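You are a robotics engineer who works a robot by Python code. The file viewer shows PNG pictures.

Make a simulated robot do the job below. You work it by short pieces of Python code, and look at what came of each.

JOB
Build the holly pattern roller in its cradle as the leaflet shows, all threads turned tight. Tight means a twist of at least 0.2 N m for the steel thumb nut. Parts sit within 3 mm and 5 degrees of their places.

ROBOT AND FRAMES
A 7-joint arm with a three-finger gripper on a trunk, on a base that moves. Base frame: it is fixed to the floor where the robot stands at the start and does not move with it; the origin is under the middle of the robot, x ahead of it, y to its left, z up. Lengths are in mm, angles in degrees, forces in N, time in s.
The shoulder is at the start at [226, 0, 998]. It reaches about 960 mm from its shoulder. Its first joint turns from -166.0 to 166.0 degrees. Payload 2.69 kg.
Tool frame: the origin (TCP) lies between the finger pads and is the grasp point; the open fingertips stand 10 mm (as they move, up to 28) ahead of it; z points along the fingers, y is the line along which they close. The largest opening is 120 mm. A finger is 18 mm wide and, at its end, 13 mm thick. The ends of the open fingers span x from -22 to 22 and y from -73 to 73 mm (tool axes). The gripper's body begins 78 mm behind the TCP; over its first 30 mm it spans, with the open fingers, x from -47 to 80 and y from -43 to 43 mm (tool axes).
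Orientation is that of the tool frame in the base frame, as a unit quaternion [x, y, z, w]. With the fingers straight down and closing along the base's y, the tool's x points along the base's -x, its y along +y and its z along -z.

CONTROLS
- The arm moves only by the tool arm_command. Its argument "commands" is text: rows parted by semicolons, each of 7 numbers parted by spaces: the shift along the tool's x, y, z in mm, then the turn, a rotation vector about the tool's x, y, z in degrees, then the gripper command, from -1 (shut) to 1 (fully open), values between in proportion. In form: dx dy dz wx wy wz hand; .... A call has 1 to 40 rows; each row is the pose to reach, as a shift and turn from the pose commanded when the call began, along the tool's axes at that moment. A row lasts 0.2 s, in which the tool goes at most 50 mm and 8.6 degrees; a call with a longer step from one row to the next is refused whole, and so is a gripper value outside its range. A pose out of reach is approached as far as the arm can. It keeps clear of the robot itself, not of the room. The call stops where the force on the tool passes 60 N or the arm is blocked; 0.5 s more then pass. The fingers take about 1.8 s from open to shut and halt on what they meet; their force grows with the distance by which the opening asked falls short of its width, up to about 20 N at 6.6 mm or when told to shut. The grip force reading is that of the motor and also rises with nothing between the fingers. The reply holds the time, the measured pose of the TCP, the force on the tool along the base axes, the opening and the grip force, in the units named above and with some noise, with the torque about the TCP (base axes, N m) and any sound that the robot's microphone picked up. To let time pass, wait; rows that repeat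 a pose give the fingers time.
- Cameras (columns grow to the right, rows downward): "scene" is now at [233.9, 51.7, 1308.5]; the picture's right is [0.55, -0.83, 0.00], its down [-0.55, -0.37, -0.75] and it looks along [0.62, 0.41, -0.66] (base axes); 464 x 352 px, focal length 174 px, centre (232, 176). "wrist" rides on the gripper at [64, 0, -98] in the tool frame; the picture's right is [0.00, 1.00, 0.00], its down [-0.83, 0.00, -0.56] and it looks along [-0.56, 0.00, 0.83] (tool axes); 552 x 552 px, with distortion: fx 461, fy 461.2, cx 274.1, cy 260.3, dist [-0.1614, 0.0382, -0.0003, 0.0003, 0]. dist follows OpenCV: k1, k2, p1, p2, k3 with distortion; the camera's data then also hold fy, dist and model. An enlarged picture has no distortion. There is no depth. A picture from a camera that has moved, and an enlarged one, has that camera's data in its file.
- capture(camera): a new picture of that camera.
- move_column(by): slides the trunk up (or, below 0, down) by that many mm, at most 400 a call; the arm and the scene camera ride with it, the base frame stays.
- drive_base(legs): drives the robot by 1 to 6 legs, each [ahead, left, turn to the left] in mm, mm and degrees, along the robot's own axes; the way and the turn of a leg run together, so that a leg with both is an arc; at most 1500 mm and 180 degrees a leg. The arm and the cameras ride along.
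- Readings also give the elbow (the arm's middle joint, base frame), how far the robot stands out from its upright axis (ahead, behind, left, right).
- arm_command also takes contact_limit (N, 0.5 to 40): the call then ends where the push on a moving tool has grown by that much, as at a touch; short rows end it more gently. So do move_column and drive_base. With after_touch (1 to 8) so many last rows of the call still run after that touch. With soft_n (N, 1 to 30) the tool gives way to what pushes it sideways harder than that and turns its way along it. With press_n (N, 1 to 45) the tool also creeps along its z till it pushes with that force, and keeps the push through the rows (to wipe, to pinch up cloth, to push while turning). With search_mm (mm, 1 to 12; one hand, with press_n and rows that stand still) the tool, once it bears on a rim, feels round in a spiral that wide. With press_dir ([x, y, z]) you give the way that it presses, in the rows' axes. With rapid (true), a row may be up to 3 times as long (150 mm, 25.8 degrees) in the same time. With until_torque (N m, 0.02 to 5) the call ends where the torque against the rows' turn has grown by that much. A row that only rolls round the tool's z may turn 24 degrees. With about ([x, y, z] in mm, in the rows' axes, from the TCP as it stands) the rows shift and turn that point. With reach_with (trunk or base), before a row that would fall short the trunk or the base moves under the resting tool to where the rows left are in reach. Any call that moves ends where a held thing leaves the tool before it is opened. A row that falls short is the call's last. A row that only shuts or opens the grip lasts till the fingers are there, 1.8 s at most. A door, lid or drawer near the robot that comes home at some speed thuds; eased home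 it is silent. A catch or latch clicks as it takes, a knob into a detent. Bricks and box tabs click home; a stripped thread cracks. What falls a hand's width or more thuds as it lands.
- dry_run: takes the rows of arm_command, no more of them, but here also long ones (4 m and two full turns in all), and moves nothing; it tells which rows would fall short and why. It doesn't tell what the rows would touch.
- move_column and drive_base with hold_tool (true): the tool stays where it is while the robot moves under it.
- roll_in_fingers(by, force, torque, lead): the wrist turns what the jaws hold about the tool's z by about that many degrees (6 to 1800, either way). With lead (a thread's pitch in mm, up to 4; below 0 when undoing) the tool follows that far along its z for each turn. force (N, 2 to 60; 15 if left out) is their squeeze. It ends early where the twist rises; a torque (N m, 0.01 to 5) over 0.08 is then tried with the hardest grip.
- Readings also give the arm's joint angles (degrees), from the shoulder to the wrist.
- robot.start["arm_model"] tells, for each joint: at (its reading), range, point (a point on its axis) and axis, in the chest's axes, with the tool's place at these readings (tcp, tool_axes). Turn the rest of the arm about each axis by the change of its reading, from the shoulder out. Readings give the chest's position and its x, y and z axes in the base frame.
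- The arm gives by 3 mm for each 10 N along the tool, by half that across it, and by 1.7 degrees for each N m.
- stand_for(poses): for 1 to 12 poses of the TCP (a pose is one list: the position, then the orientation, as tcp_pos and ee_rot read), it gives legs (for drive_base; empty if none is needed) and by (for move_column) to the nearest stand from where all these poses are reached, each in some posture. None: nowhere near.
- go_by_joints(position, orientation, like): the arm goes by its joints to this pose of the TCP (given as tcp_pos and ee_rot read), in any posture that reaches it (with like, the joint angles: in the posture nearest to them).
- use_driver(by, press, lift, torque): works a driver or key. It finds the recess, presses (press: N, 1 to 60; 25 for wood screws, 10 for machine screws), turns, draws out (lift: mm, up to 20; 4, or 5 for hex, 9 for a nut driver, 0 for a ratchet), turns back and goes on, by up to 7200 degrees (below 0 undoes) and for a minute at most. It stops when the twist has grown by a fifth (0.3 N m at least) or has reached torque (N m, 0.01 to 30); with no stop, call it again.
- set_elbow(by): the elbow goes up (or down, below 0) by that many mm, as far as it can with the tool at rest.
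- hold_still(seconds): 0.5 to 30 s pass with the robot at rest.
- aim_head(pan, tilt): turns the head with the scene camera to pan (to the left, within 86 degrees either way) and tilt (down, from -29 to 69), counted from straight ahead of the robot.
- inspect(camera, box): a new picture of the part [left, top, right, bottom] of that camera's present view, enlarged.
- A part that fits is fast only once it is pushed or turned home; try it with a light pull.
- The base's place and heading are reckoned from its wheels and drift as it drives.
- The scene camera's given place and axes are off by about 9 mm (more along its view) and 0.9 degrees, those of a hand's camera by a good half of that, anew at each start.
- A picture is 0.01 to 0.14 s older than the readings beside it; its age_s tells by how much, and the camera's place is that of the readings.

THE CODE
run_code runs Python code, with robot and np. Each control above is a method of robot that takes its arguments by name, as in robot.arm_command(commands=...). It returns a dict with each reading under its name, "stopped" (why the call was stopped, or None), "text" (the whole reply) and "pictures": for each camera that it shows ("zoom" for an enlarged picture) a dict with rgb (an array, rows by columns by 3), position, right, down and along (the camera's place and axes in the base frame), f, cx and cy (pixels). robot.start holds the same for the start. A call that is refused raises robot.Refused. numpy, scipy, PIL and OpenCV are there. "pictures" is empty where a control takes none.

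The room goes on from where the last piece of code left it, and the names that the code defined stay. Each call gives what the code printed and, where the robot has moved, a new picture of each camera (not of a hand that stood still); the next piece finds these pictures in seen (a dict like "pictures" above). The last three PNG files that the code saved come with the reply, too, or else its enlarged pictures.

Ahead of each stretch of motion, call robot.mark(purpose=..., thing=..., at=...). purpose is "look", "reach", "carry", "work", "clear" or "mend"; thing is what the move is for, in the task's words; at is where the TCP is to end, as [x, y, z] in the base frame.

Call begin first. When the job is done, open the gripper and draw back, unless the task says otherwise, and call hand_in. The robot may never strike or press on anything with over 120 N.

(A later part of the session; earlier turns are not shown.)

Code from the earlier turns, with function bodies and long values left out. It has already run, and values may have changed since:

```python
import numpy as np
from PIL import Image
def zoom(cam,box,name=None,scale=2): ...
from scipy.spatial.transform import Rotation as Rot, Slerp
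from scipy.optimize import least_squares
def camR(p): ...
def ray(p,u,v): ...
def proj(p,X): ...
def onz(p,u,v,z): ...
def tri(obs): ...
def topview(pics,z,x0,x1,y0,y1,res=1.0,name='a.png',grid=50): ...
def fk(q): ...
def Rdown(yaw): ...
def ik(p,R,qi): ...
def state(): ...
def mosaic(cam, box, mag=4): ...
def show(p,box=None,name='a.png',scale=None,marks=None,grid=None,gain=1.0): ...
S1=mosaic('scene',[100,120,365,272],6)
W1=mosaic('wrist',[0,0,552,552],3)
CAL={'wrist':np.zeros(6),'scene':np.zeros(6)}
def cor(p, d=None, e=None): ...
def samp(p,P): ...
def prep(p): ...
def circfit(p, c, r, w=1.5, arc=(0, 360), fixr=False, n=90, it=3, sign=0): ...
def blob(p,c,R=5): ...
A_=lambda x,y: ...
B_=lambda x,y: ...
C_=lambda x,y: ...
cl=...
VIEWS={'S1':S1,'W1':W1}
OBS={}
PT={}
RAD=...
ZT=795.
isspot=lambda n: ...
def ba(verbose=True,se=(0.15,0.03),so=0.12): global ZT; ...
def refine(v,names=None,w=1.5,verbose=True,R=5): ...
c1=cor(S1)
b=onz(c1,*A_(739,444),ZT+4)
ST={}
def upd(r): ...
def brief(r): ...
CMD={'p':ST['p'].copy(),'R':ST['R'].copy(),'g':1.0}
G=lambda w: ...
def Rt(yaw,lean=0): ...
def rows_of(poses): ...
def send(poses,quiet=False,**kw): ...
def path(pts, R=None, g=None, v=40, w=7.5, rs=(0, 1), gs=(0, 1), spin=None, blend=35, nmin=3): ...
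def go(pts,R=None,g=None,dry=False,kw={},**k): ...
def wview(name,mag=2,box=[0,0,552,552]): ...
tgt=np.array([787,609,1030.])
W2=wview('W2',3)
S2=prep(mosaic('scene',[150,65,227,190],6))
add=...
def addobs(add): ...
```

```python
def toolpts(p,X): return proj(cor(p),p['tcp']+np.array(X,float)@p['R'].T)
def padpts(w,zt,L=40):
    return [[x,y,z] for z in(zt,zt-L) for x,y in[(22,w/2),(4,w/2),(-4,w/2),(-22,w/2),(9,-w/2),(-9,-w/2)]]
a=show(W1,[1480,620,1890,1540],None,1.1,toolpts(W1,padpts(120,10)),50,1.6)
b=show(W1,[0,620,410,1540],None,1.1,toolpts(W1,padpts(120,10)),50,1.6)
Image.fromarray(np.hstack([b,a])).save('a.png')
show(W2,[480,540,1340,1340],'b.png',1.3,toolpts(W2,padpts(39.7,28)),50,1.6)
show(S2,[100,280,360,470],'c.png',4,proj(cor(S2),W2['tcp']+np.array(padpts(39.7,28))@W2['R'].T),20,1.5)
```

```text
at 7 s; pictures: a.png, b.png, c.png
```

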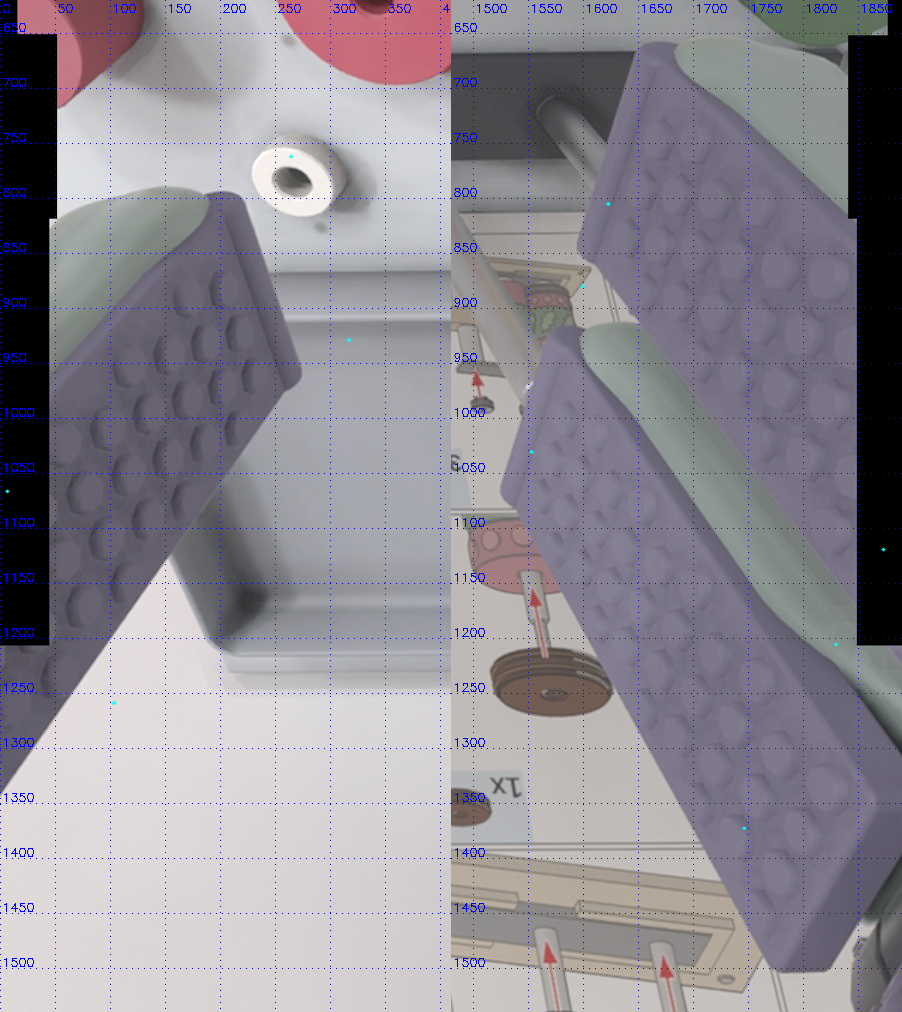

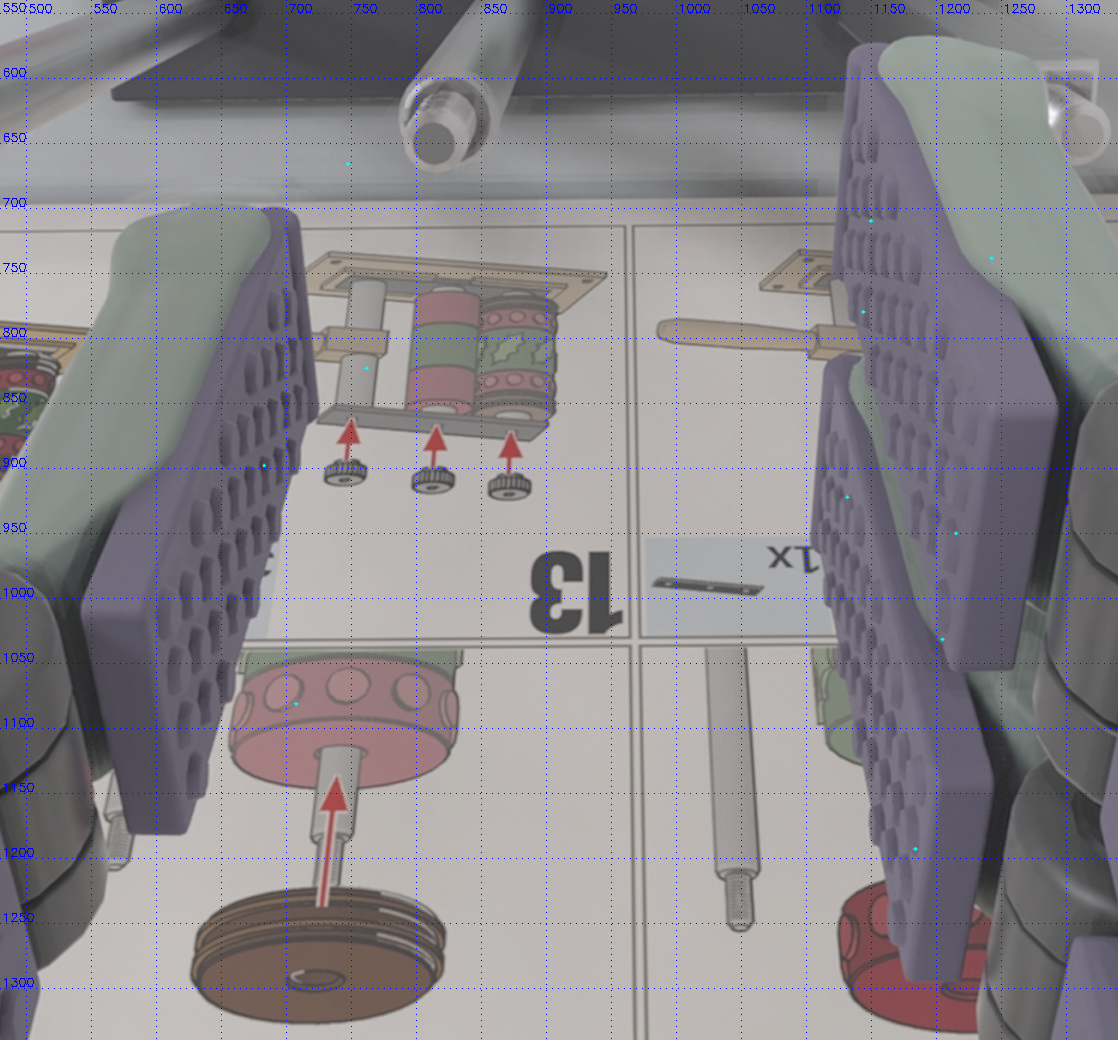

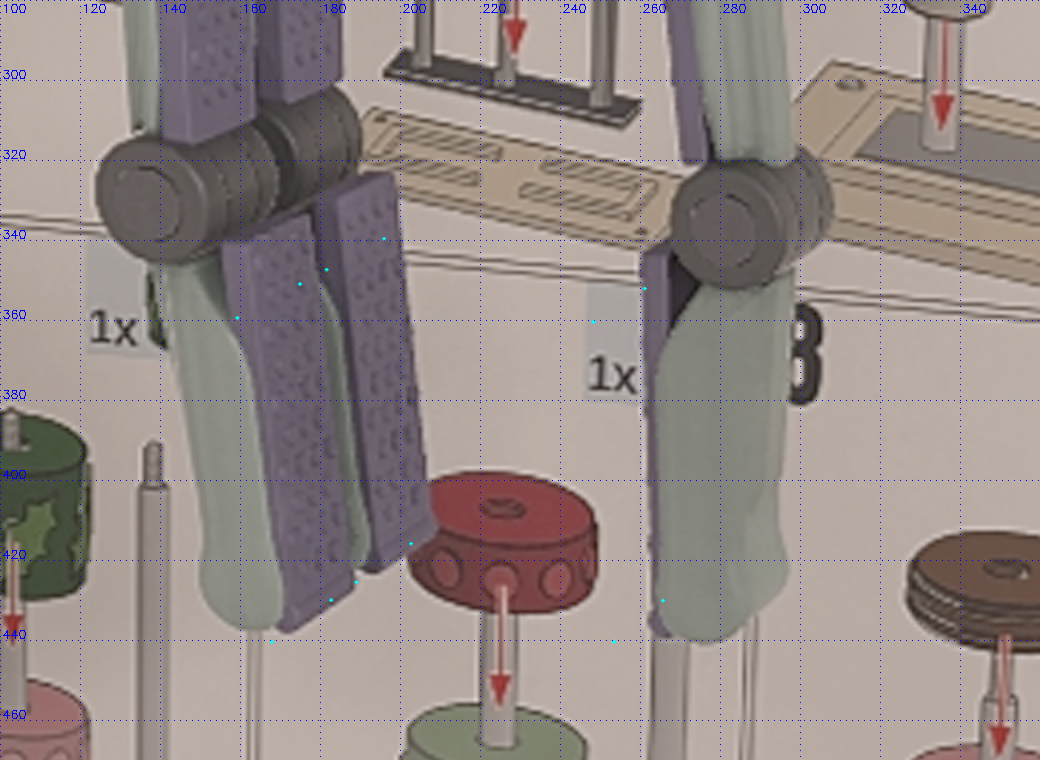

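```python
# pad corners: (view, x index, side, tip(0)/base(1), pixel)
PADS=[('W1',22,1,0,1652.7,658.2),('W1',4,1,0,1592.7,849),('W1',-4,1,0,1574.5,916.4),('W1',-22,1,0,1523.6,1071),('W1',-22,1,1,1781.8,1504.5),('W1',-4,1,1,1868,1342.7),('W1',9,-1,0,219,794.5),('W1',-9,-1,0,276.4,965.5),
('W2',22,1,0,1133,573.8),('W2',4,1,0,1120.8,746),('W2',-4,1,0,1113,814.6),('W2',-22,1,0,1103,961.5),('W2',22,1,1,1240,849),('W2',4,1,1,1210.8,1055),('W2',-4,1,1,1203,1144.6),('W2',-22,1,1,1176,1294),('W2',9,-1,0,709,700),('W2',-9,-1,0,726,859),('W2',9,-1,1,590,1009),('W2',-9,-1,1,624,1181.5),
('S2',22,1,0,172,439),('S2',4,1,0,189.5,427.5),('S2',-4,1,0,194.3,423.8),('S2',-22,1,0,210,413),('S2',22,1,1,160.8,340.8),('S2',4,1,1,177.5,333),('S2',-4,1,1,183.5,329.5),('S2',-22,1,1,198.5,323),('S2',9,-1,0,262.5,439),('S2',9,-1,1,260.5,343)]
S2['tcp']=W2['tcp'];S2['R']=W2['R'];S2['w']=W2['w']
PV={'W1':W1,'W2':W2,'S2':S2}
GP=np.array([10,28,42,0,0,13,9.]) # tip z open, tip z at 40, pad length, dy tip, dy base, finger centre x, half width
GP0=GP.copy();GPS=np.array([0.5,1.5,10,0.5,1,0.5,0.5])
def padres(cw,cs,gp):
    o=[]
    for v in PV:
        V=PV[v];L=[a for a in PADS if a[0]==v];p=cor(V,cw if V['cam']=='wrist' else cs,np.zeros(6))
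        xs={22:gp[5]+gp[6],4:gp[5]-gp[6],9:gp[6]}
        X=np.array([[np.sign(a[1])*xs[abs(a[1])],a[2]*(V['w']/2+gp[3+a[3]]),gp[0 if v=='W1' else 1]-a[3]*gp[2]] for a in L])
        Q=V['tcp']+X@V['R'].T;dep=(Q-p['position'])@p['along']
        o.append((proj(p,Q)-np.array([a[4:] for a in L]))*(dep/p['f'])[:,None]/(0.35 if V['cam']=='wrist' else 0.8))
    return np.concatenate(o).ravel()
from scipy.sparse import lil_matrix
def ba(verbose=True,se=(0.2,0.04),so=0.12,use=None):
    global ZT,GP
    vs=list(use or VIEWS);names=[n for n in PT if sum((v,n) in OBS for v in vs)>=2];ni={n:i for i,n in enumerate(names)};K=20
    x0=np.r_[CAL['wrist'],CAL['scene'],ZT,GP,np.concatenate([VIEWS[v].get('e',np.zeros(6)) for v in vs]),np.concatenate([PT[n] for n in names])]
    per={v:[n for n in names if (v,n) in OBS] for v in vs};uv={v:np.array([OBS[(v,n)] for n in per[v]]) for v in vs};ix={v:[ni[n] for n in per[v]] for v in vs}
    sp=[ni[n] for n in names if isspot(n)]
    sm={v:{k:VIEWS[v][k] for k in('position','right','down','along','f','cx','cy','cam')} for v in vs};cache={}
    def f(x,det=False):
        E=x[K:K+6*len(vs)].reshape(-1,6);P=x[K+6*len(vs):].reshape(-1,3);o=[];dd={}
        for k,v in enumerate(vs):
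            if not per[v]: continue
            d=x[:6] if sm[v]['cam']=='wrist' else x[6:12];key=(v,d.tobytes(),E[k].tobytes())
            if key not in cache:cache[key]=cor(sm[v],d,E[k])
            p=cache[key];Q=P[ix[v]]
            dep=(Q-p['position'])@p['along'];rs=(proj(p,Q)-uv[v])*(dep/p['f'])[:,None];dd[v]=rs
            o.append((rs/(so*np.maximum(dep/300,0.7))[:,None]).ravel())
        if det:return dd
        key=x[:K].tobytes()
        if key not in cache:cache[key]=padres(x[:6],x[6:12],x[13:20])
        o+=[cache[key],(x[13:20]-GP0)/GPS,x[:3]/4,x[3:6]/0.4,x[6:9]/8,x[9:12]/0.7,(E[:,:3]/se[0]).ravel(),(E[:,3:]/se[1]).ravel(),(P[sp,2]-x[12])/0.05]
        return np.concatenate(o)
    r=least_squares(f,x0,loss='soft_l1',f_scale=2.0,x_scale='jac',max_nfev=40);x=r.x
    CAL['wrist']=x[:6].copy();CAL['scene']=x[6:12].copy();ZT=x[12];GP=x[13:20].copy()
    for k,v in enumerate(vs):VIEWS[v]['e']=x[K+6*k:K+6+6*k].copy()
    for n in names:PT[n]=x[K+6*len(vs)+3*ni[n]:][:3].copy()
    if verbose:
        sd=np.sqrt(np.diag(np.linalg.pinv(r.jac.T@r.jac)))
        print('wrist',x[:6],'sd',sd[:6]);print('scene',x[6:12],'ZT',round(ZT,2),round(sd[12],2),'GP',GP,'padrms',padres(x[:6],x[6:12],GP).std().round(2))
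        for v,rs in f(x,True).items():
            e=np.linalg.norm(rs,axis=1);print(v,len(e),'med',np.median(e).round(2),'e',VIEWS[v]['e'],[(per[v][i],round(float(e[i]),1)) for i in np.where(e>0.5)[0]])
OBS[('W2','t1')]=np.array([330+60/1.1,420+258/1.1]);OBS[('W2','t2')]=np.array([330+531/1.1,420+255/1.1]);OBS[('W2','t3')]=np.array([330+1083/1.1,420+247/1.1])
OBS[('S1','t1')]=np.array([420+820/3.5,130+146/3.5]);OBS[('S1','t2')]=np.array([420+486/3.5,130+110/3.5]);OBS[('S1','t3')]=np.array([420+109/3.5,130+70/3.5])
addobs({'fc1':{'W2':(330+245/1.1,420+46/1.1),'S1':(420+972/3.5,130+908/3.5)},'fc2':{'W2':(330+260/1.1,420+216/1.1),'S1':(420+1010/3.5,130+772/3.5)}})
ba(so=0.3)
for n in ['t1','t2','t3','fc1','fc2','redL','green','ph2','ph3']:print(n,PT[n],PT[n][2]-ZT)
```

```text
Traceback (most recent call last):
  File "code17", line 53, in <module>
    ba(so=0.3)
    ~~^^^^^^^^
  File "code17", line 41, in ba
    r=least_squares(f,x0,loss='soft_l1',f_scale=2.0,x_scale='jac',max_nfev=40);x=r.x
  File "code17", line 38, in f
    if key not in cache:cache[key]=padres(x[:6],x[6:12],x[13:20])
                                   ~~~~~~^^^^^^^^^^^^^^^^^^^^^^^^
  File "code17", line 15, in padres
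    X=np.array([[np.sign(a[1])*xs[abs(a[1])],a[2]*(V['w']/2+gp[3+a[3]]),gp[0 if v=='W1' else 1]-a[3]*gp[2]] for a in L])
                                                   ~^^^^^
KeyError: 'w'
at 7 s; pictures: none, as the robot has not moved
```

```python
W1['w']=120.
ba(so=0.3)
for n in ['t1','t2','t3','fc1','fc2','redL','green','ph2','ph3']:print(n,PT[n],PT[n][2]-ZT)
for a,b in [('t1','t2'),('t2','t3'),('fc1','fc2')]:print(a,b,np.linalg.norm(PT[a]-PT[b]))
print(padres(CAL['wrist'],CAL['scene'],GP).reshape(-1,2).T)
```

```text
wrist [ 4.26 -7.36  0.85  0.16  0.37 -0.29] sd [0.26 0.44 0.61 0.16 0.1  0.1 ]
scene [ 3.01  2.02  7.63 -0.33 -0.57  0.25] ZT 818.18 0.91 GP [10.   27.92 46.54  0.31  1.95 12.99  9.05] padrms 0.75
S1 34 med 0.24 e [ 0.    0.09  0.01  0.03 -0.    0.01] [('green', 1.0), ('s9', 0.6), ('s11', 0.5), ('fc1', 0.6)]
W1 27 med 0.09 e [ 0.04  0.06 -0.01  0.01 -0.01 -0.01] []
W2 13 med 0.05 e [-0.03  0.01 -0.02  0.01  0.01  0.  ] []
t1 [785.07 542.25 970.06] 151.8735165992167
t2 [774.42 593.18 969.94] 151.76004429718967
t3 [761.57 652.37 969.89] 151.70190085668742
fc1 [772.03 520.76 821.97] 3.7811987032222305
fc2 [804.69 527.71 822.67] 4.484737411272363
redL [707.4  495.95 852.01] 33.822434297828295
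green [704.56 624.09 860.95] 42.767469032850386
ph2 [662.91 700.38 823.66] 5.477221813986375
ph3 [721.69 712.26 823.67] 5.485084404723466
t1 t2 52.02936436247277
t2 t3 60.56859442582301
fc1 fc2 33.40034586405107
[[-0.75 -0.19 -1.23  0.18 -1.55  0.05 -0.2  -0.39  0.36  0.    0.74  0.48  0.61  0.5  -0.2   0.83 -0.   -0.01  0.12  0.23  1.53 -0.13  0.77 -0.58
   0.34 -0.14  0.24 -0.03 -0.82 -1.06]
 [ 0.36 -0.43  0.82 -0.81  0.48  0.13  1.47  0.08 -0.65 -0.09 -0.27 -2.   -0.85  0.81 -1.17  1.33  0.07 -0.72 -0.95  1.52 -1.18 -0.5  -0.91 -0.1
   0.45  0.38  0.51  0.02 -1.08  0.36]]
at 7 s; pictures: none, as the robot has not moved
```

```python
Rg=Rt(192.05,20)
pg=np.array([774.4,593.2,928.])-4.5*Rg[:,2]
print(pg)
go([pg+[0,0,80],pg],Rg,G(30),dry=True)
robot.mark(purpose='reach',thing='roller frame',at=pg.tolist())
r=go([pg+[0,0,82],pg],Rg,G(30),v=18,rs=(0,.5),blend=15,kw=dict())
W3=wview('W3',2);show(W3,None,'a.png',0.8,marks=proj(cor(W3),[PT['t1'],PT['t2'],PT['t3'],PT['fc1'],PT['fc2'],PT['green'],PT['redL']]))
zoom('scene',[155,120,232,179],'b.png',2);
```

```text
[775.91 593.52 932.23]
4 every row is in reach
time=8.8 | tcp_pos=[775.2, 593.3, 929.9] | ee_rot=[-0.103, 0.98, -0.017, -0.172] | wrist_force=[-0.4, 0.5, -1.2] | ft_torque=[0.02, 0.0, -0.01] | grip_width=30.3 | grasp_force=0.0 | joint angles=[20.4, 107.3, -87.2, 80.2, -55.4, 104.9, -116.3] | chest position=[271.9, 277.1, 998.9] | stopped= None joints allow a turn about the tool's z of: [300.0, -60.0]
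at 9 s; pictures: scene, wrist, a.png, b.png
```

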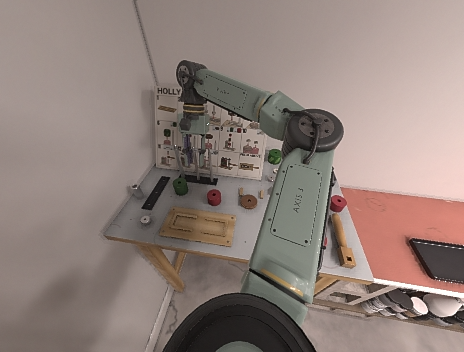

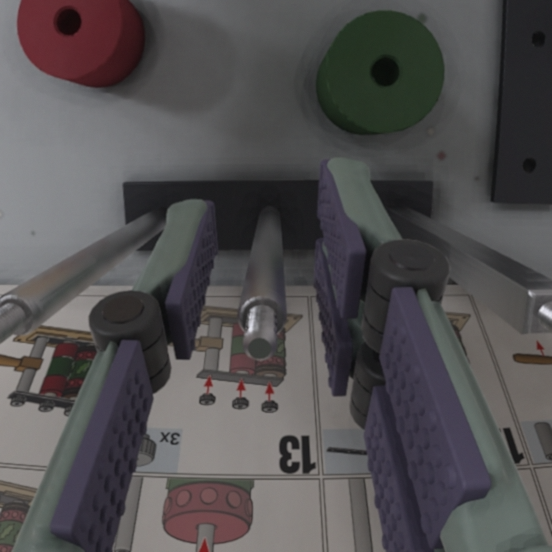

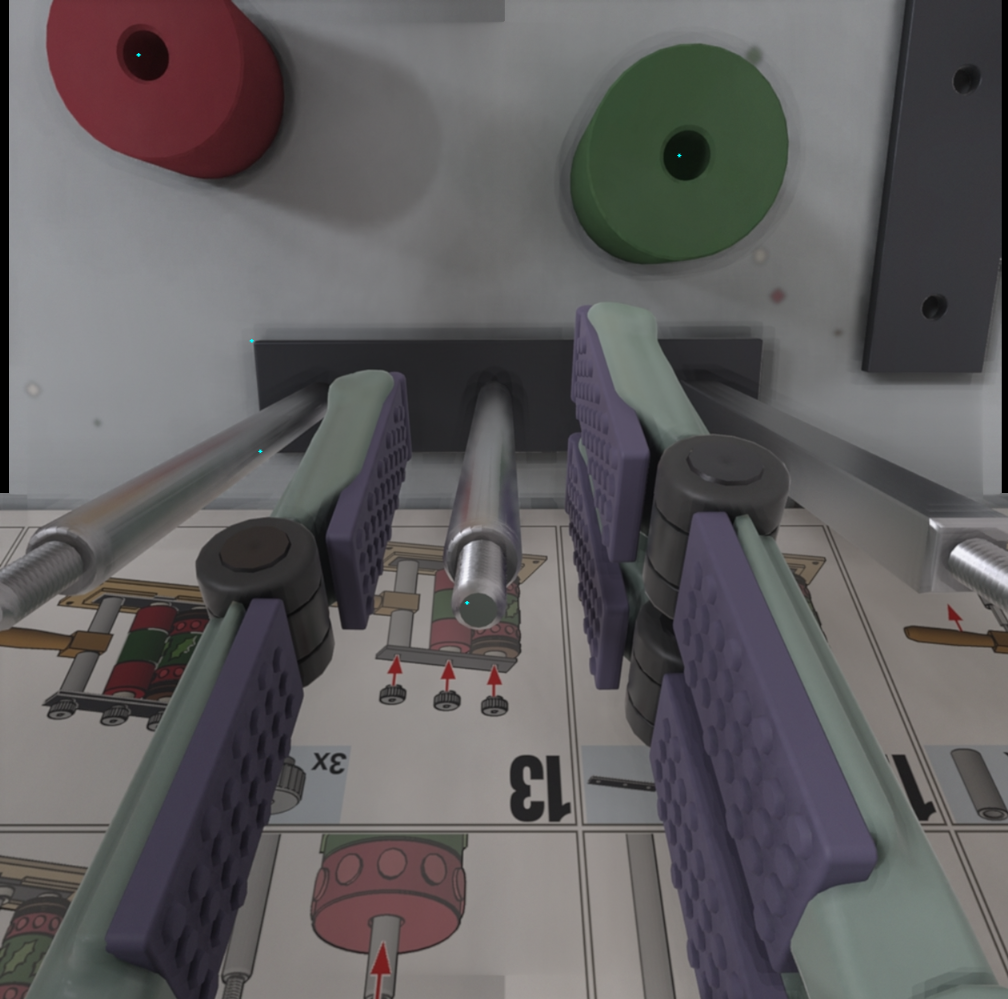

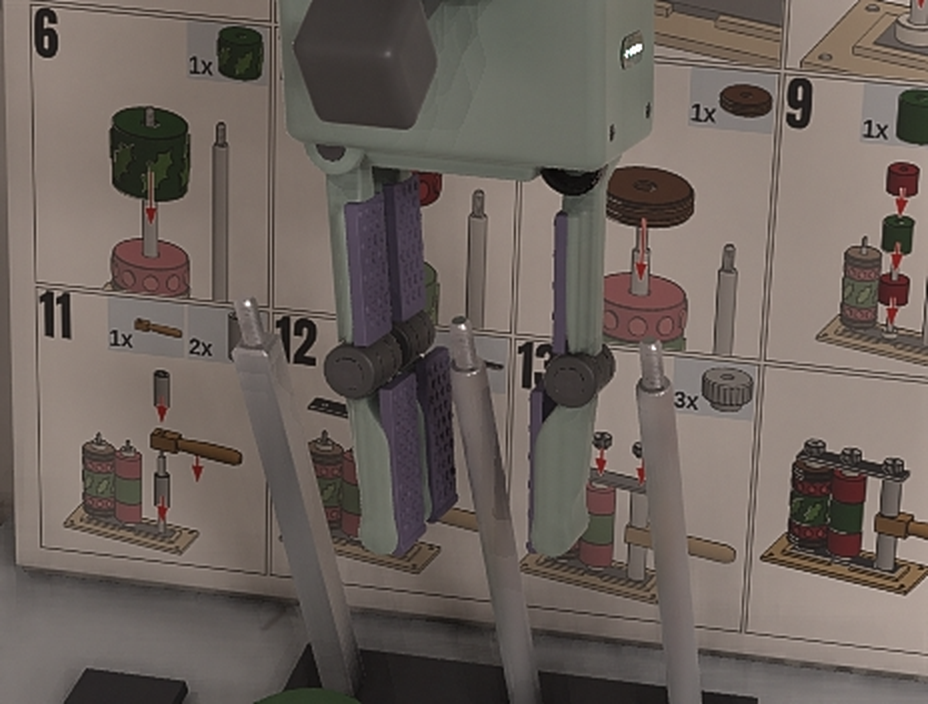

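```python
for v in ('W1','W2','W3'):
    p=VIEWS[v];print(v,(p['position']-p['tcp'])@p['R'],np.degrees(Rot.from_matrix(camR(p)@p['R']).as_rotvec()))
c=robot.capture(camera='wrist');print(c.keys(),c['pictures']['wrist']['position'],W3['position'],seen['wrist']['position'],r['pictures']['wrist']['position'])
D_=lambda x,y:(x/.8,y/.8)
addobs({'t2':{'W3':D_(480,610)},'redL':{'W3':D_(143,55)},'green':{'W3':D_(686,153)},'ph2':{'W3':D_(967,79)},'ph3':{'W3':D_(934,307)},'fc1':{'W3':D_(254,341)},'s11':{'W3':D_(755,54)},'s12':{'W3':D_(97,422)},'wspot':{'W3':D_(32,389)},
's13':{'W3':D_(778,296),'W2':C_(755,236)},'s14':{'W3':D_(838,332),'W2':C_(805,266)}})
ba(so=0.3,se=(0.6,0.12))
def intool(p,X):
    q=cor(p);q0=cor(p,None,np.zeros(6));c=(np.array(X)-q['position'])@camR(q).T;return (c@camR(q0)+q0['position']-p['tcp'])@p['R']
for dz in (0,14,20,42,64):print(dz,intool(W3,PT['t2']-[0,0,dz]))
print(PT['t2'])
```

```text
W1 [ 64.58  -1.08 -98.33] [ 26.44  26.4  -86.95]
W2 [ 63.96  -1.42 -97.88] [ 26.56  26.42 -86.95]
W3 [ 64.57  -0.11 -99.78] [ 26.48  26.23 -86.96]
Traceback (most recent call last):
  File "code20", line 4, in <module>
    c=robot.capture(camera='wrist');print(c.keys(),c['pictures']['wrist']['position'],W3['position'],seen['wrist']['position'],r['pictures']['wrist']['position'])
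                                                                                                                               ~~~~~~~~~~~~~^^^^^^^^^
KeyError: 'wrist'
at 9 s; pictures: none, as the robot has not moved
```

```python
print(c.keys(),c['pictures']['wrist']['position'],W3['position'],seen['wrist']['position'])
TC=np.array([64.3,-1.2,-98.1]);RC=Rot.from_rotvec(np.radians([26.5,26.4,-86.95])).as_matrix()
def setpose(p):
    U,_,Vt=np.linalg.svd(camR(p));p['R']=(U@Vt).T@RC;p['tcp']=p['position']-p['R']@TC;return p
for v in ('W1','W2','W3'):setpose(VIEWS[v]);print(VIEWS[v]['tcp'])
S2['tcp']=W2['tcp'];S2['R']=W2['R']
def wview(name,mag=2,box=[0,0,552,552]):
    p=setpose(prep(mosaic('wrist',box,mag)));p['w']=ST['w']
    if name:VIEWS[name]=p
    return p
D_=lambda x,y:(x/.8,y/.8)
addobs({'t2':{'W3':D_(480,610)},'redL':{'W3':D_(143,55)},'green':{'W3':D_(686,153)},'ph2':{'W3':D_(967,79)},'ph3':{'W3':D_(934,307)},'fc1':{'W3':D_(254,341)},'s11':{'W3':D_(755,54)},'s12':{'W3':D_(97,422)},'wspot':{'W3':D_(32,389)},
's13':{'W3':D_(778,296),'W2':C_(755,236)},'s14':{'W3':D_(838,332),'W2':C_(805,266)}})
ba(so=0.3,se=(0.6,0.12))
def intool(p,X):
    q=cor(p);q0=cor(p,None,np.zeros(6));c=(np.array(X)-q['position'])@camR(q).T;return (c@camR(q0)+q0['position']-p['tcp'])@p['R']
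for dz in (0,14,20,42,64):print(dz,intool(W3,PT['t2']-[0,0,dz]))
print(PT['t2'])
```

```text
dict_keys(['stopped', 'text', 'taken', 'pictures']) [ 749.1  587.4 1045.7] [ 749.1  587.4 1045.7] [ 749.1  587.4 1045.7]
[ 679.45  364.98 1128.89]
[ 786.69  609.3  1029.03]
[775.01 594.57 931.52]
wrist [ 4.08 -7.52  0.35  0.22  0.33 -0.22] sd [0.32 0.49 0.62 0.18 0.13 0.11]
scene [ 3.03  2.05  8.52 -0.36 -0.58  0.31] ZT 819.96 1.31 GP [ 9.96 28.26 46.64  0.41  2.13 13.08  9.11] padrms 0.62
S1 34 med 0.23 e [-0.12 -0.03 -0.15 -0.04  0.06  0.01] [('green', 0.8), ('s9', 0.6)]
W1 27 med 0.1 e [ 0.21  0.33  0.17  0.04 -0.08 -0.05] []
W2 15 med 0.13 e [ 0.38  0.08 -0.43  0.    0.05 -0.03] []
W3 11 med 0.09 e [-0.82 -0.34  0.55  0.01  0.07  0.03] []
0 [ 14.66   0.19 -37.61]
14 [  9.87   0.15 -24.46]
20 [  7.82   0.14 -18.82]
42 [0.3  0.09 1.85]
64 [-7.23  0.03 22.53]
[774.13 593.49 971.27]
at 9 s; pictures: none, as the robot has not moved
```

```python
robot.mark(purpose='reach',thing='roller frame',at=CMD['p'].tolist())
r=send([(CMD['p'],CMD['R'],-1)])
c1=cor(S1)
print(PT['scrBR'],PT['scrBL'])
topview([c1],ZT+11,540,700,380,640,0.22,'a.png',20);
topview([cor(W1)],ZT+11,540,700,380,640,0.22,'b.png',20);
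```

```text
time=9.8 | tcp_pos=[775.2, 593.2, 929.8] | ee_rot=[-0.103, 0.98, -0.017, -0.172] | wrist_force=[-1.1, 0.0, -1.2] | ft_torque=[0.01, -0.02, 0.0] | grip_width=9.8 | grasp_force=20.1 | joint angles=[20.4, 107.3, -87.2, 80.2, -55.4, 104.9, -116.3] | chest position=[271.8, 277.1, 998.9] | stopped= None mean force: [0.04, -0.14, -0.31] joints allow a turn about the tool's z of: [300.0, -60.0]
[663.88 415.56 825.75] [624.53 601.51 825.53]
at 10 s; pictures: scene, wrist, a.png, b.png
```

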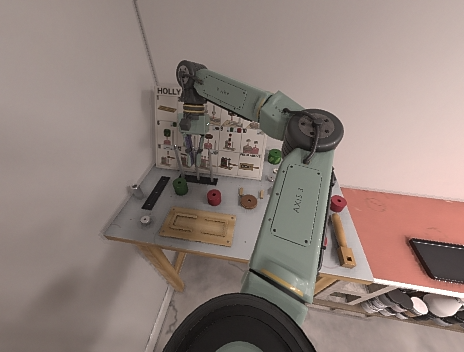

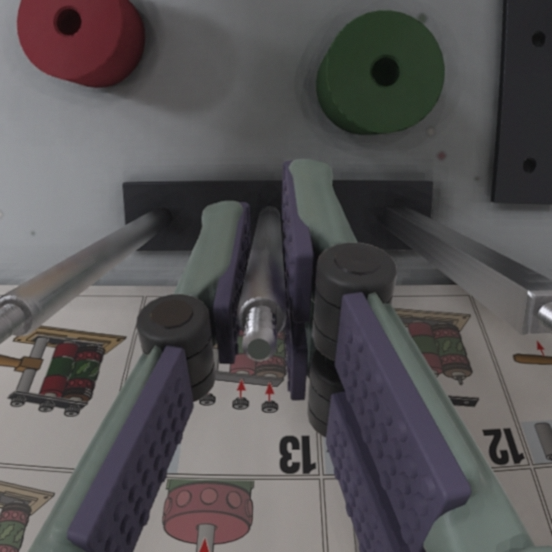

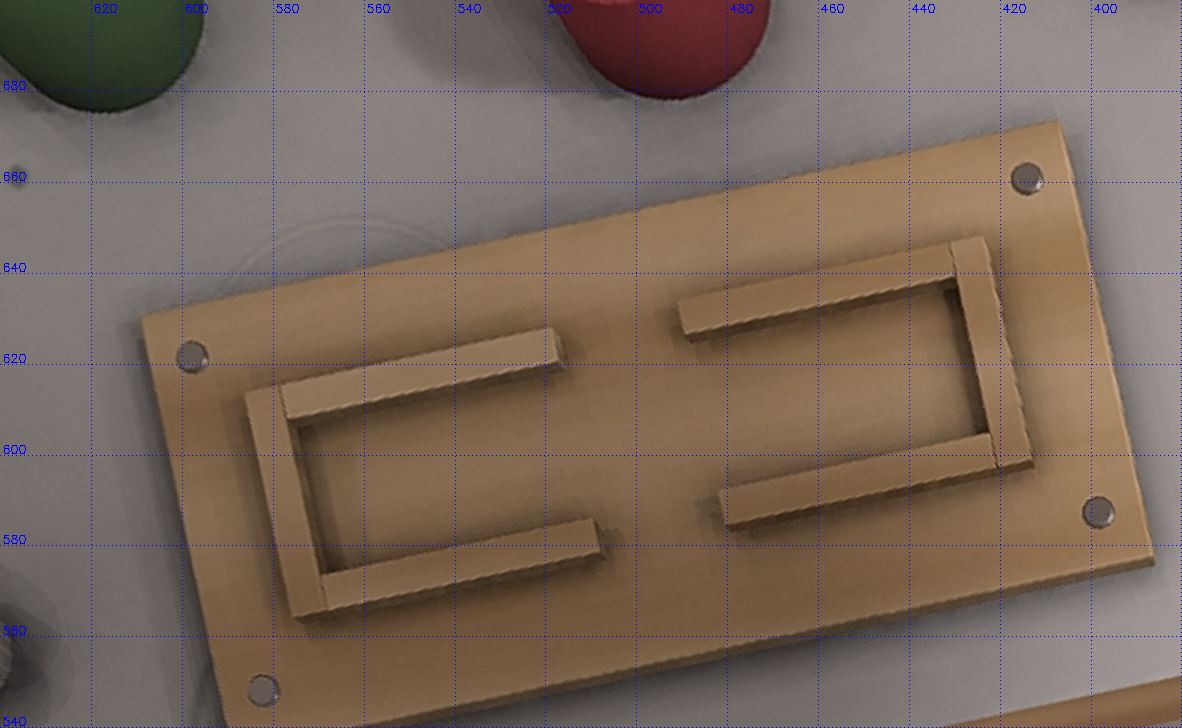

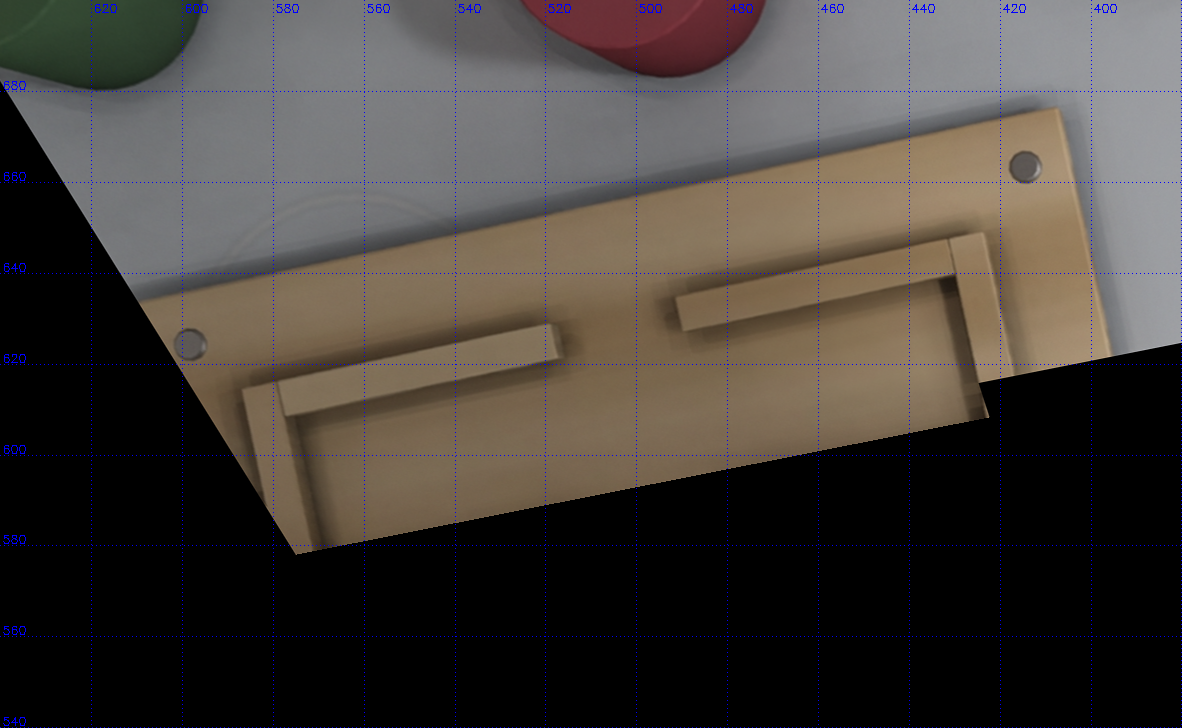

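```python
p=seen['wrist'];print(p['position'],(p['position']-ST['p'])@ST['R'],np.degrees(Rot.from_matrix(camR(p)@ST['R']).as_rotvec()))
print(seen['scene']['position'],S1['position'],S2['position'])
q=np.array(r['joint angles']);pp,RR,_=fk(q);CA=np.array(r['chest axes']);print(pp@CA+r['chest position'],ST['p'])
print(r['text'])
```

```text
[ 749.1  587.3 1045.6] [ 64.57  -0.11 -99.78] [ 26.49  26.23 -86.97]
[ 385.4  316.4 1303. ] [ 385.4  316.4 1302.8] [ 385.4  316.4 1302.5]
[775.68 592.17 931.16] [775.2 593.2 929.8]
time: 9.8
tcp_pos: [775.2, 593.2, 929.8]
ee_rot: [-0.103, 0.98, -0.017, -0.172]
wrist_force: [-1.1, 0.0, -1.2]
mean force: [0.04, -0.14, -0.31]
ft_torque: [0.01, -0.02, 0.0]
grip_width: 9.8
grasp_force: 20.1
joint angles: [20.4, 107.3, -87.2, 80.2, -55.4, 104.9, -116.3]
elbow: [715.6, 276.6, 1106.3]
joints allow a turn about the tool's z of: [300.0, -60.0]
trunk travel left (down, up): [-575.0, 38.0]
robot x, y, heading: [147.7, 253.4, 11.3]
stands out: [820.0, 306.0, 306.0, 306.0]
chest position: [271.8, 277.1, 998.9]
chest axes: [[0.9803, 0.1976, 0.0], [-0.1976, 0.9803, 0.0], [0.0, 0.0, 1.0]]
head pan, tilt: [10.0, 45.1]
at 10 s; pictures: none, as the robot has not moved
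```

```python
c2=cor(W2);zp=ZT+4
FC=np.array([onz(c2,330+x/1.1,420+y/1.1,zp) for x,y in [(245,46),(996,37)]]+[onz(c2,330+260/1.1,420+216/1.1,zp)])
print(FC,np.linalg.norm(FC[1]-FC[0]),np.linalg.norm(FC[2]-FC[0]),np.degrees(np.arctan2(*(FC[1]-FC[0])[1::-1])))
fcen=(FC[1]+FC[2])/2;print(fcen,PT['t2'],PT['t2']-fcen)
off=CMD['p']-np.r_[fcen[:2],ZT]
Z=lambda a:Rot.from_euler('z',a,degrees=True).as_matrix()
pc=np.array([606.5,499.6,ZT+6])
hov=pc+Z(180)@off+[0,0,22];Rh=Z(-180.1)@CMD['R'];print(hov)
p0=CMD['p'].copy()
pts=[p0+[-3,0,75],p0+[-90,-50,85],hov+[0,0,45],hov]
ps=go(pts,Rh,dry=True,spin=-180.1,rs=(0.25,0.92),w=8.2)
```

```text
[[771.81 521.37 823.96]
 [740.65 666.64 823.96]
 [804.58 528.04 823.96]] 148.57108334143646 33.445637333669055 102.1039043200525
[772.62 597.34 823.96] [774.13 593.49 971.27] [  1.51  -3.85 147.31]
[603.21 503.42 960.23]
39 would fall short: row 36, 37, 38, 39 (row 36: joint 6, 7 at its end (1 is at the shoulder); short by 1.0 mm and 84.0 degrees; another posture of the arm reaches the last pose; with reach_with the robot looks for a place from which the rows are in reach)
at 10 s; pictures: scene, wrist
```

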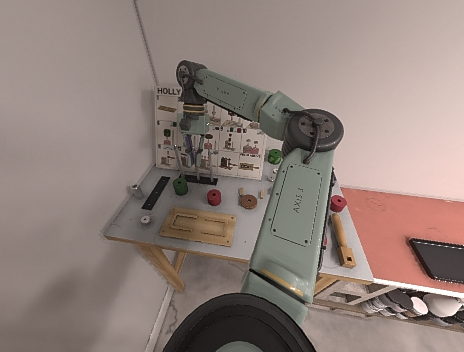

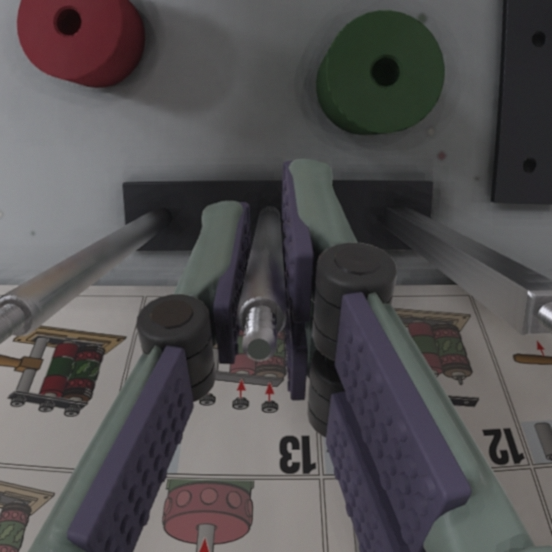

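```python
def rows_of(poses):
    out=[];wl=np.zeros(3)
    for p,R,g in poses:
        d=CMD['R'].T@(np.array(p)-CMD['p']);w=np.degrees(Rot.from_matrix(CMD['R'].T@R).as_rotvec());n=np.linalg.norm(w)
        if n>90:
            w2=w*(1-360/n)
            if np.linalg.norm(w2-wl)<np.linalg.norm(w-wl):w=w2
        wl=w;out.append(' '.join(f'{v:.3f}' for v in np.r_[d,w,g]))
    return '; '.join(out)
ps=path(pts,Rh,spin=-180.1,rs=(0.22,0.97),w=8.3)
t=robot.dry_run(commands=rows_of(ps))['text'];print(len(ps),t)
for a in ps[::3]:print(a[0],np.degrees(np.arctan2(a[1][1,1],a[1][0,1])).round())
```

```text
35 every row is in reach
[775.88 593.52 932.86] 102.0
[775.5  593.52 942.35] 102.0
[774.67 593.52 963.21] 102.0
[769.43 591.2  993.61] 97.0
[ 745.54  577.79 1010.22] 75.0
[ 716.89  561.33 1013.67] 51.0
[ 687.88  545.26 1015.25] 27.0
[ 658.37  530.18 1013.19] 3.0
[ 628.77  515.82 1008.61] -22.0
[606.94 505.23 990.64] -46.0
[603.22 503.42 970.35] -69.0
[603.21 503.42 960.86] -78.0
at 10 s; pictures: scene, wrist
```

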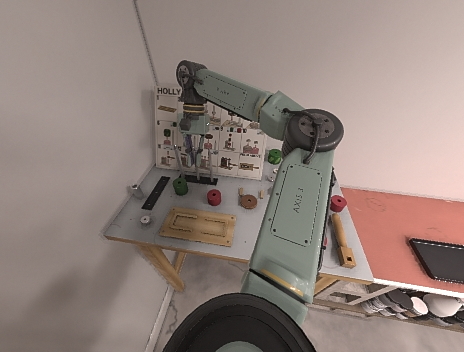

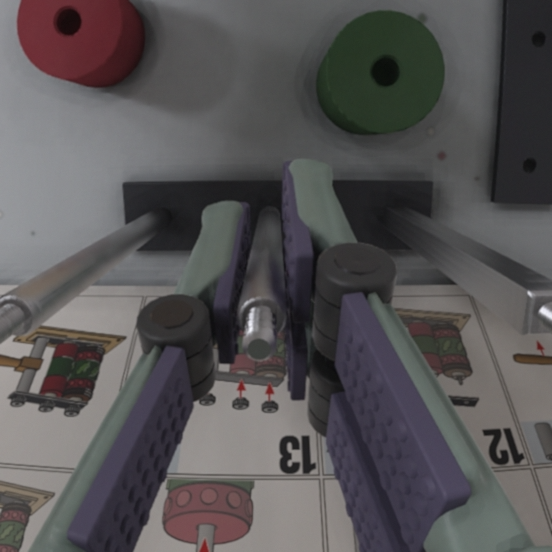

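```python
robot.mark(purpose='carry',thing='roller frame',at=(hov-[0,0,22]).tolist())
r=send(ps)
W4=wview('W4',3);show(W4,[0,0,1890,1000],'a.png',0.65,gain=1.3)
S4=prep(mosaic('scene',[150,150,250,255],6));show(S4,None,'b.png',1.5)
print(W4['tcp'],ST['p'])
```

```text
time=17.1 | tcp_pos=[603.7, 503.6, 960.0] | ee_rot=[0.98, 0.103, 0.172, -0.019] | wrist_force=[0.4, 0.2, -3.2] | ft_torque=[0.01, 0.02, 0.0] | grip_width=9.8 | grasp_force=20.0 | joint angles=[41.9, 111.0, -56.9, 141.3, -70.8, 97.4, 104.2] | chest position=[271.9, 277.1, 999.0] | stopped= None joints allow a turn about the tool's z of: [70.0, -280.0]
[605.   501.67 960.71] [603.7 503.6 960. ]
at 17 s; pictures: scene, wrist, a.png, b.png
```

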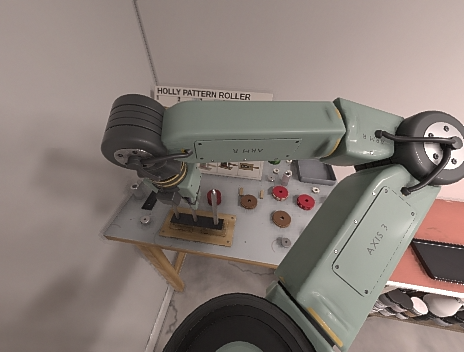

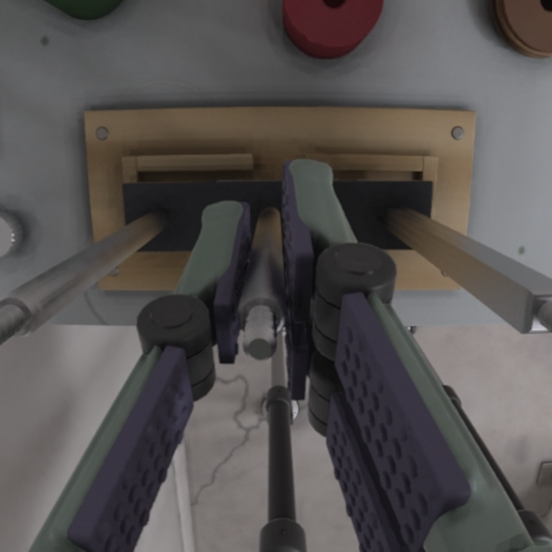

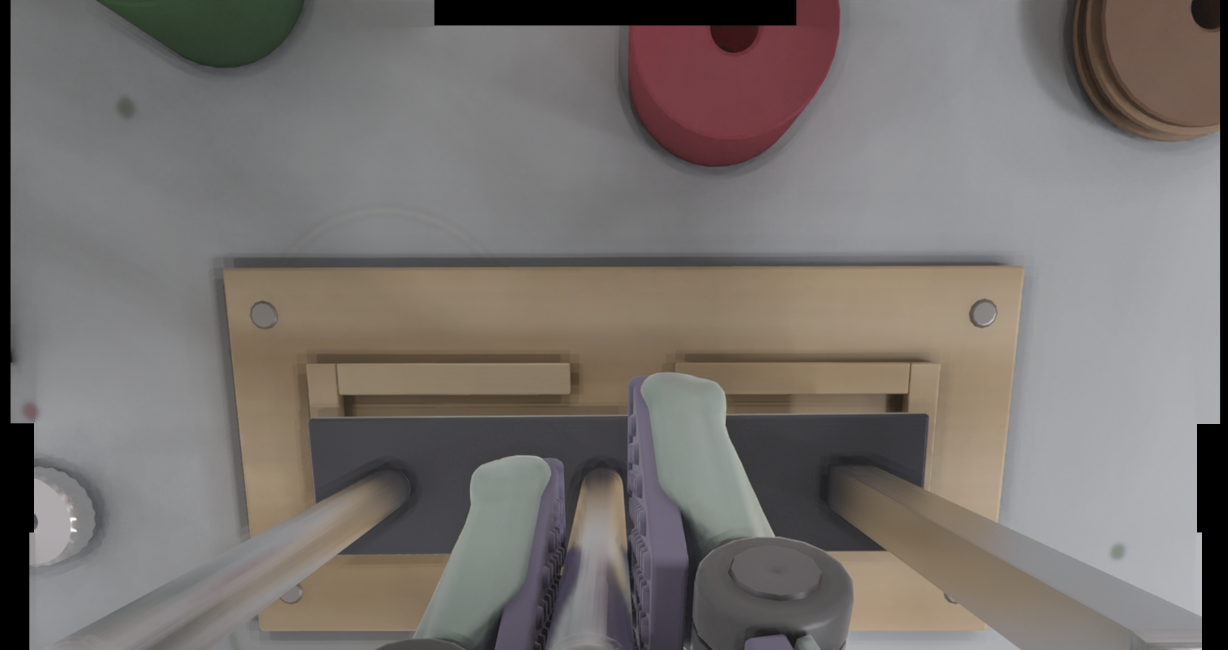

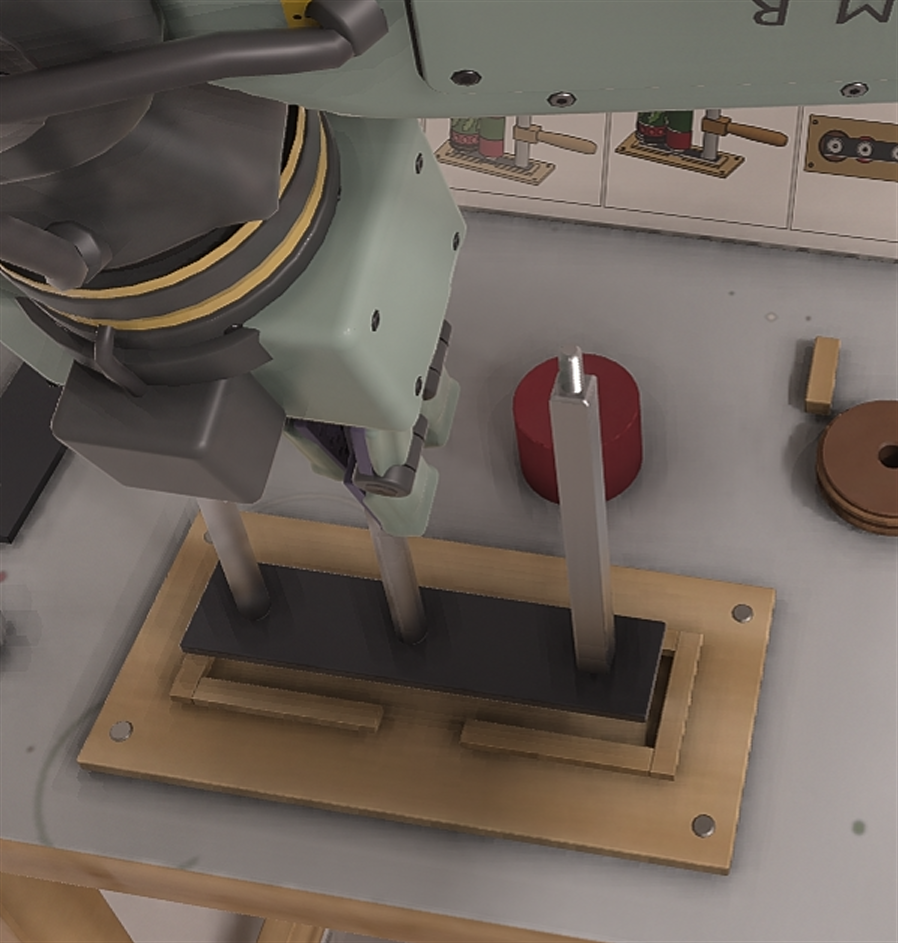

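```python
a=show(W4,[320,380,720,900],None,1.5,grid=50,gain=1.5);b=show(W4,[1220,380,1620,900],None,1.5,grid=50,gain=1.5)
Image.fromarray(np.hstack([a,b])).save('a.png')
show(S1,[330,500,830,780],'b.png',2.4,grid=50,gain=1.2)
a=show(W1,[1070,20,1470,320],None,1.5,grid=50,gain=1.3);b=show(W1,[1490,20,1890,320],None,1.5,grid=50,gain=1.3)
Image.fromarray(np.hstack([a,b])).save('c.png')
```

```text
at 17 s; pictures: a.png, b.png, c.png
```

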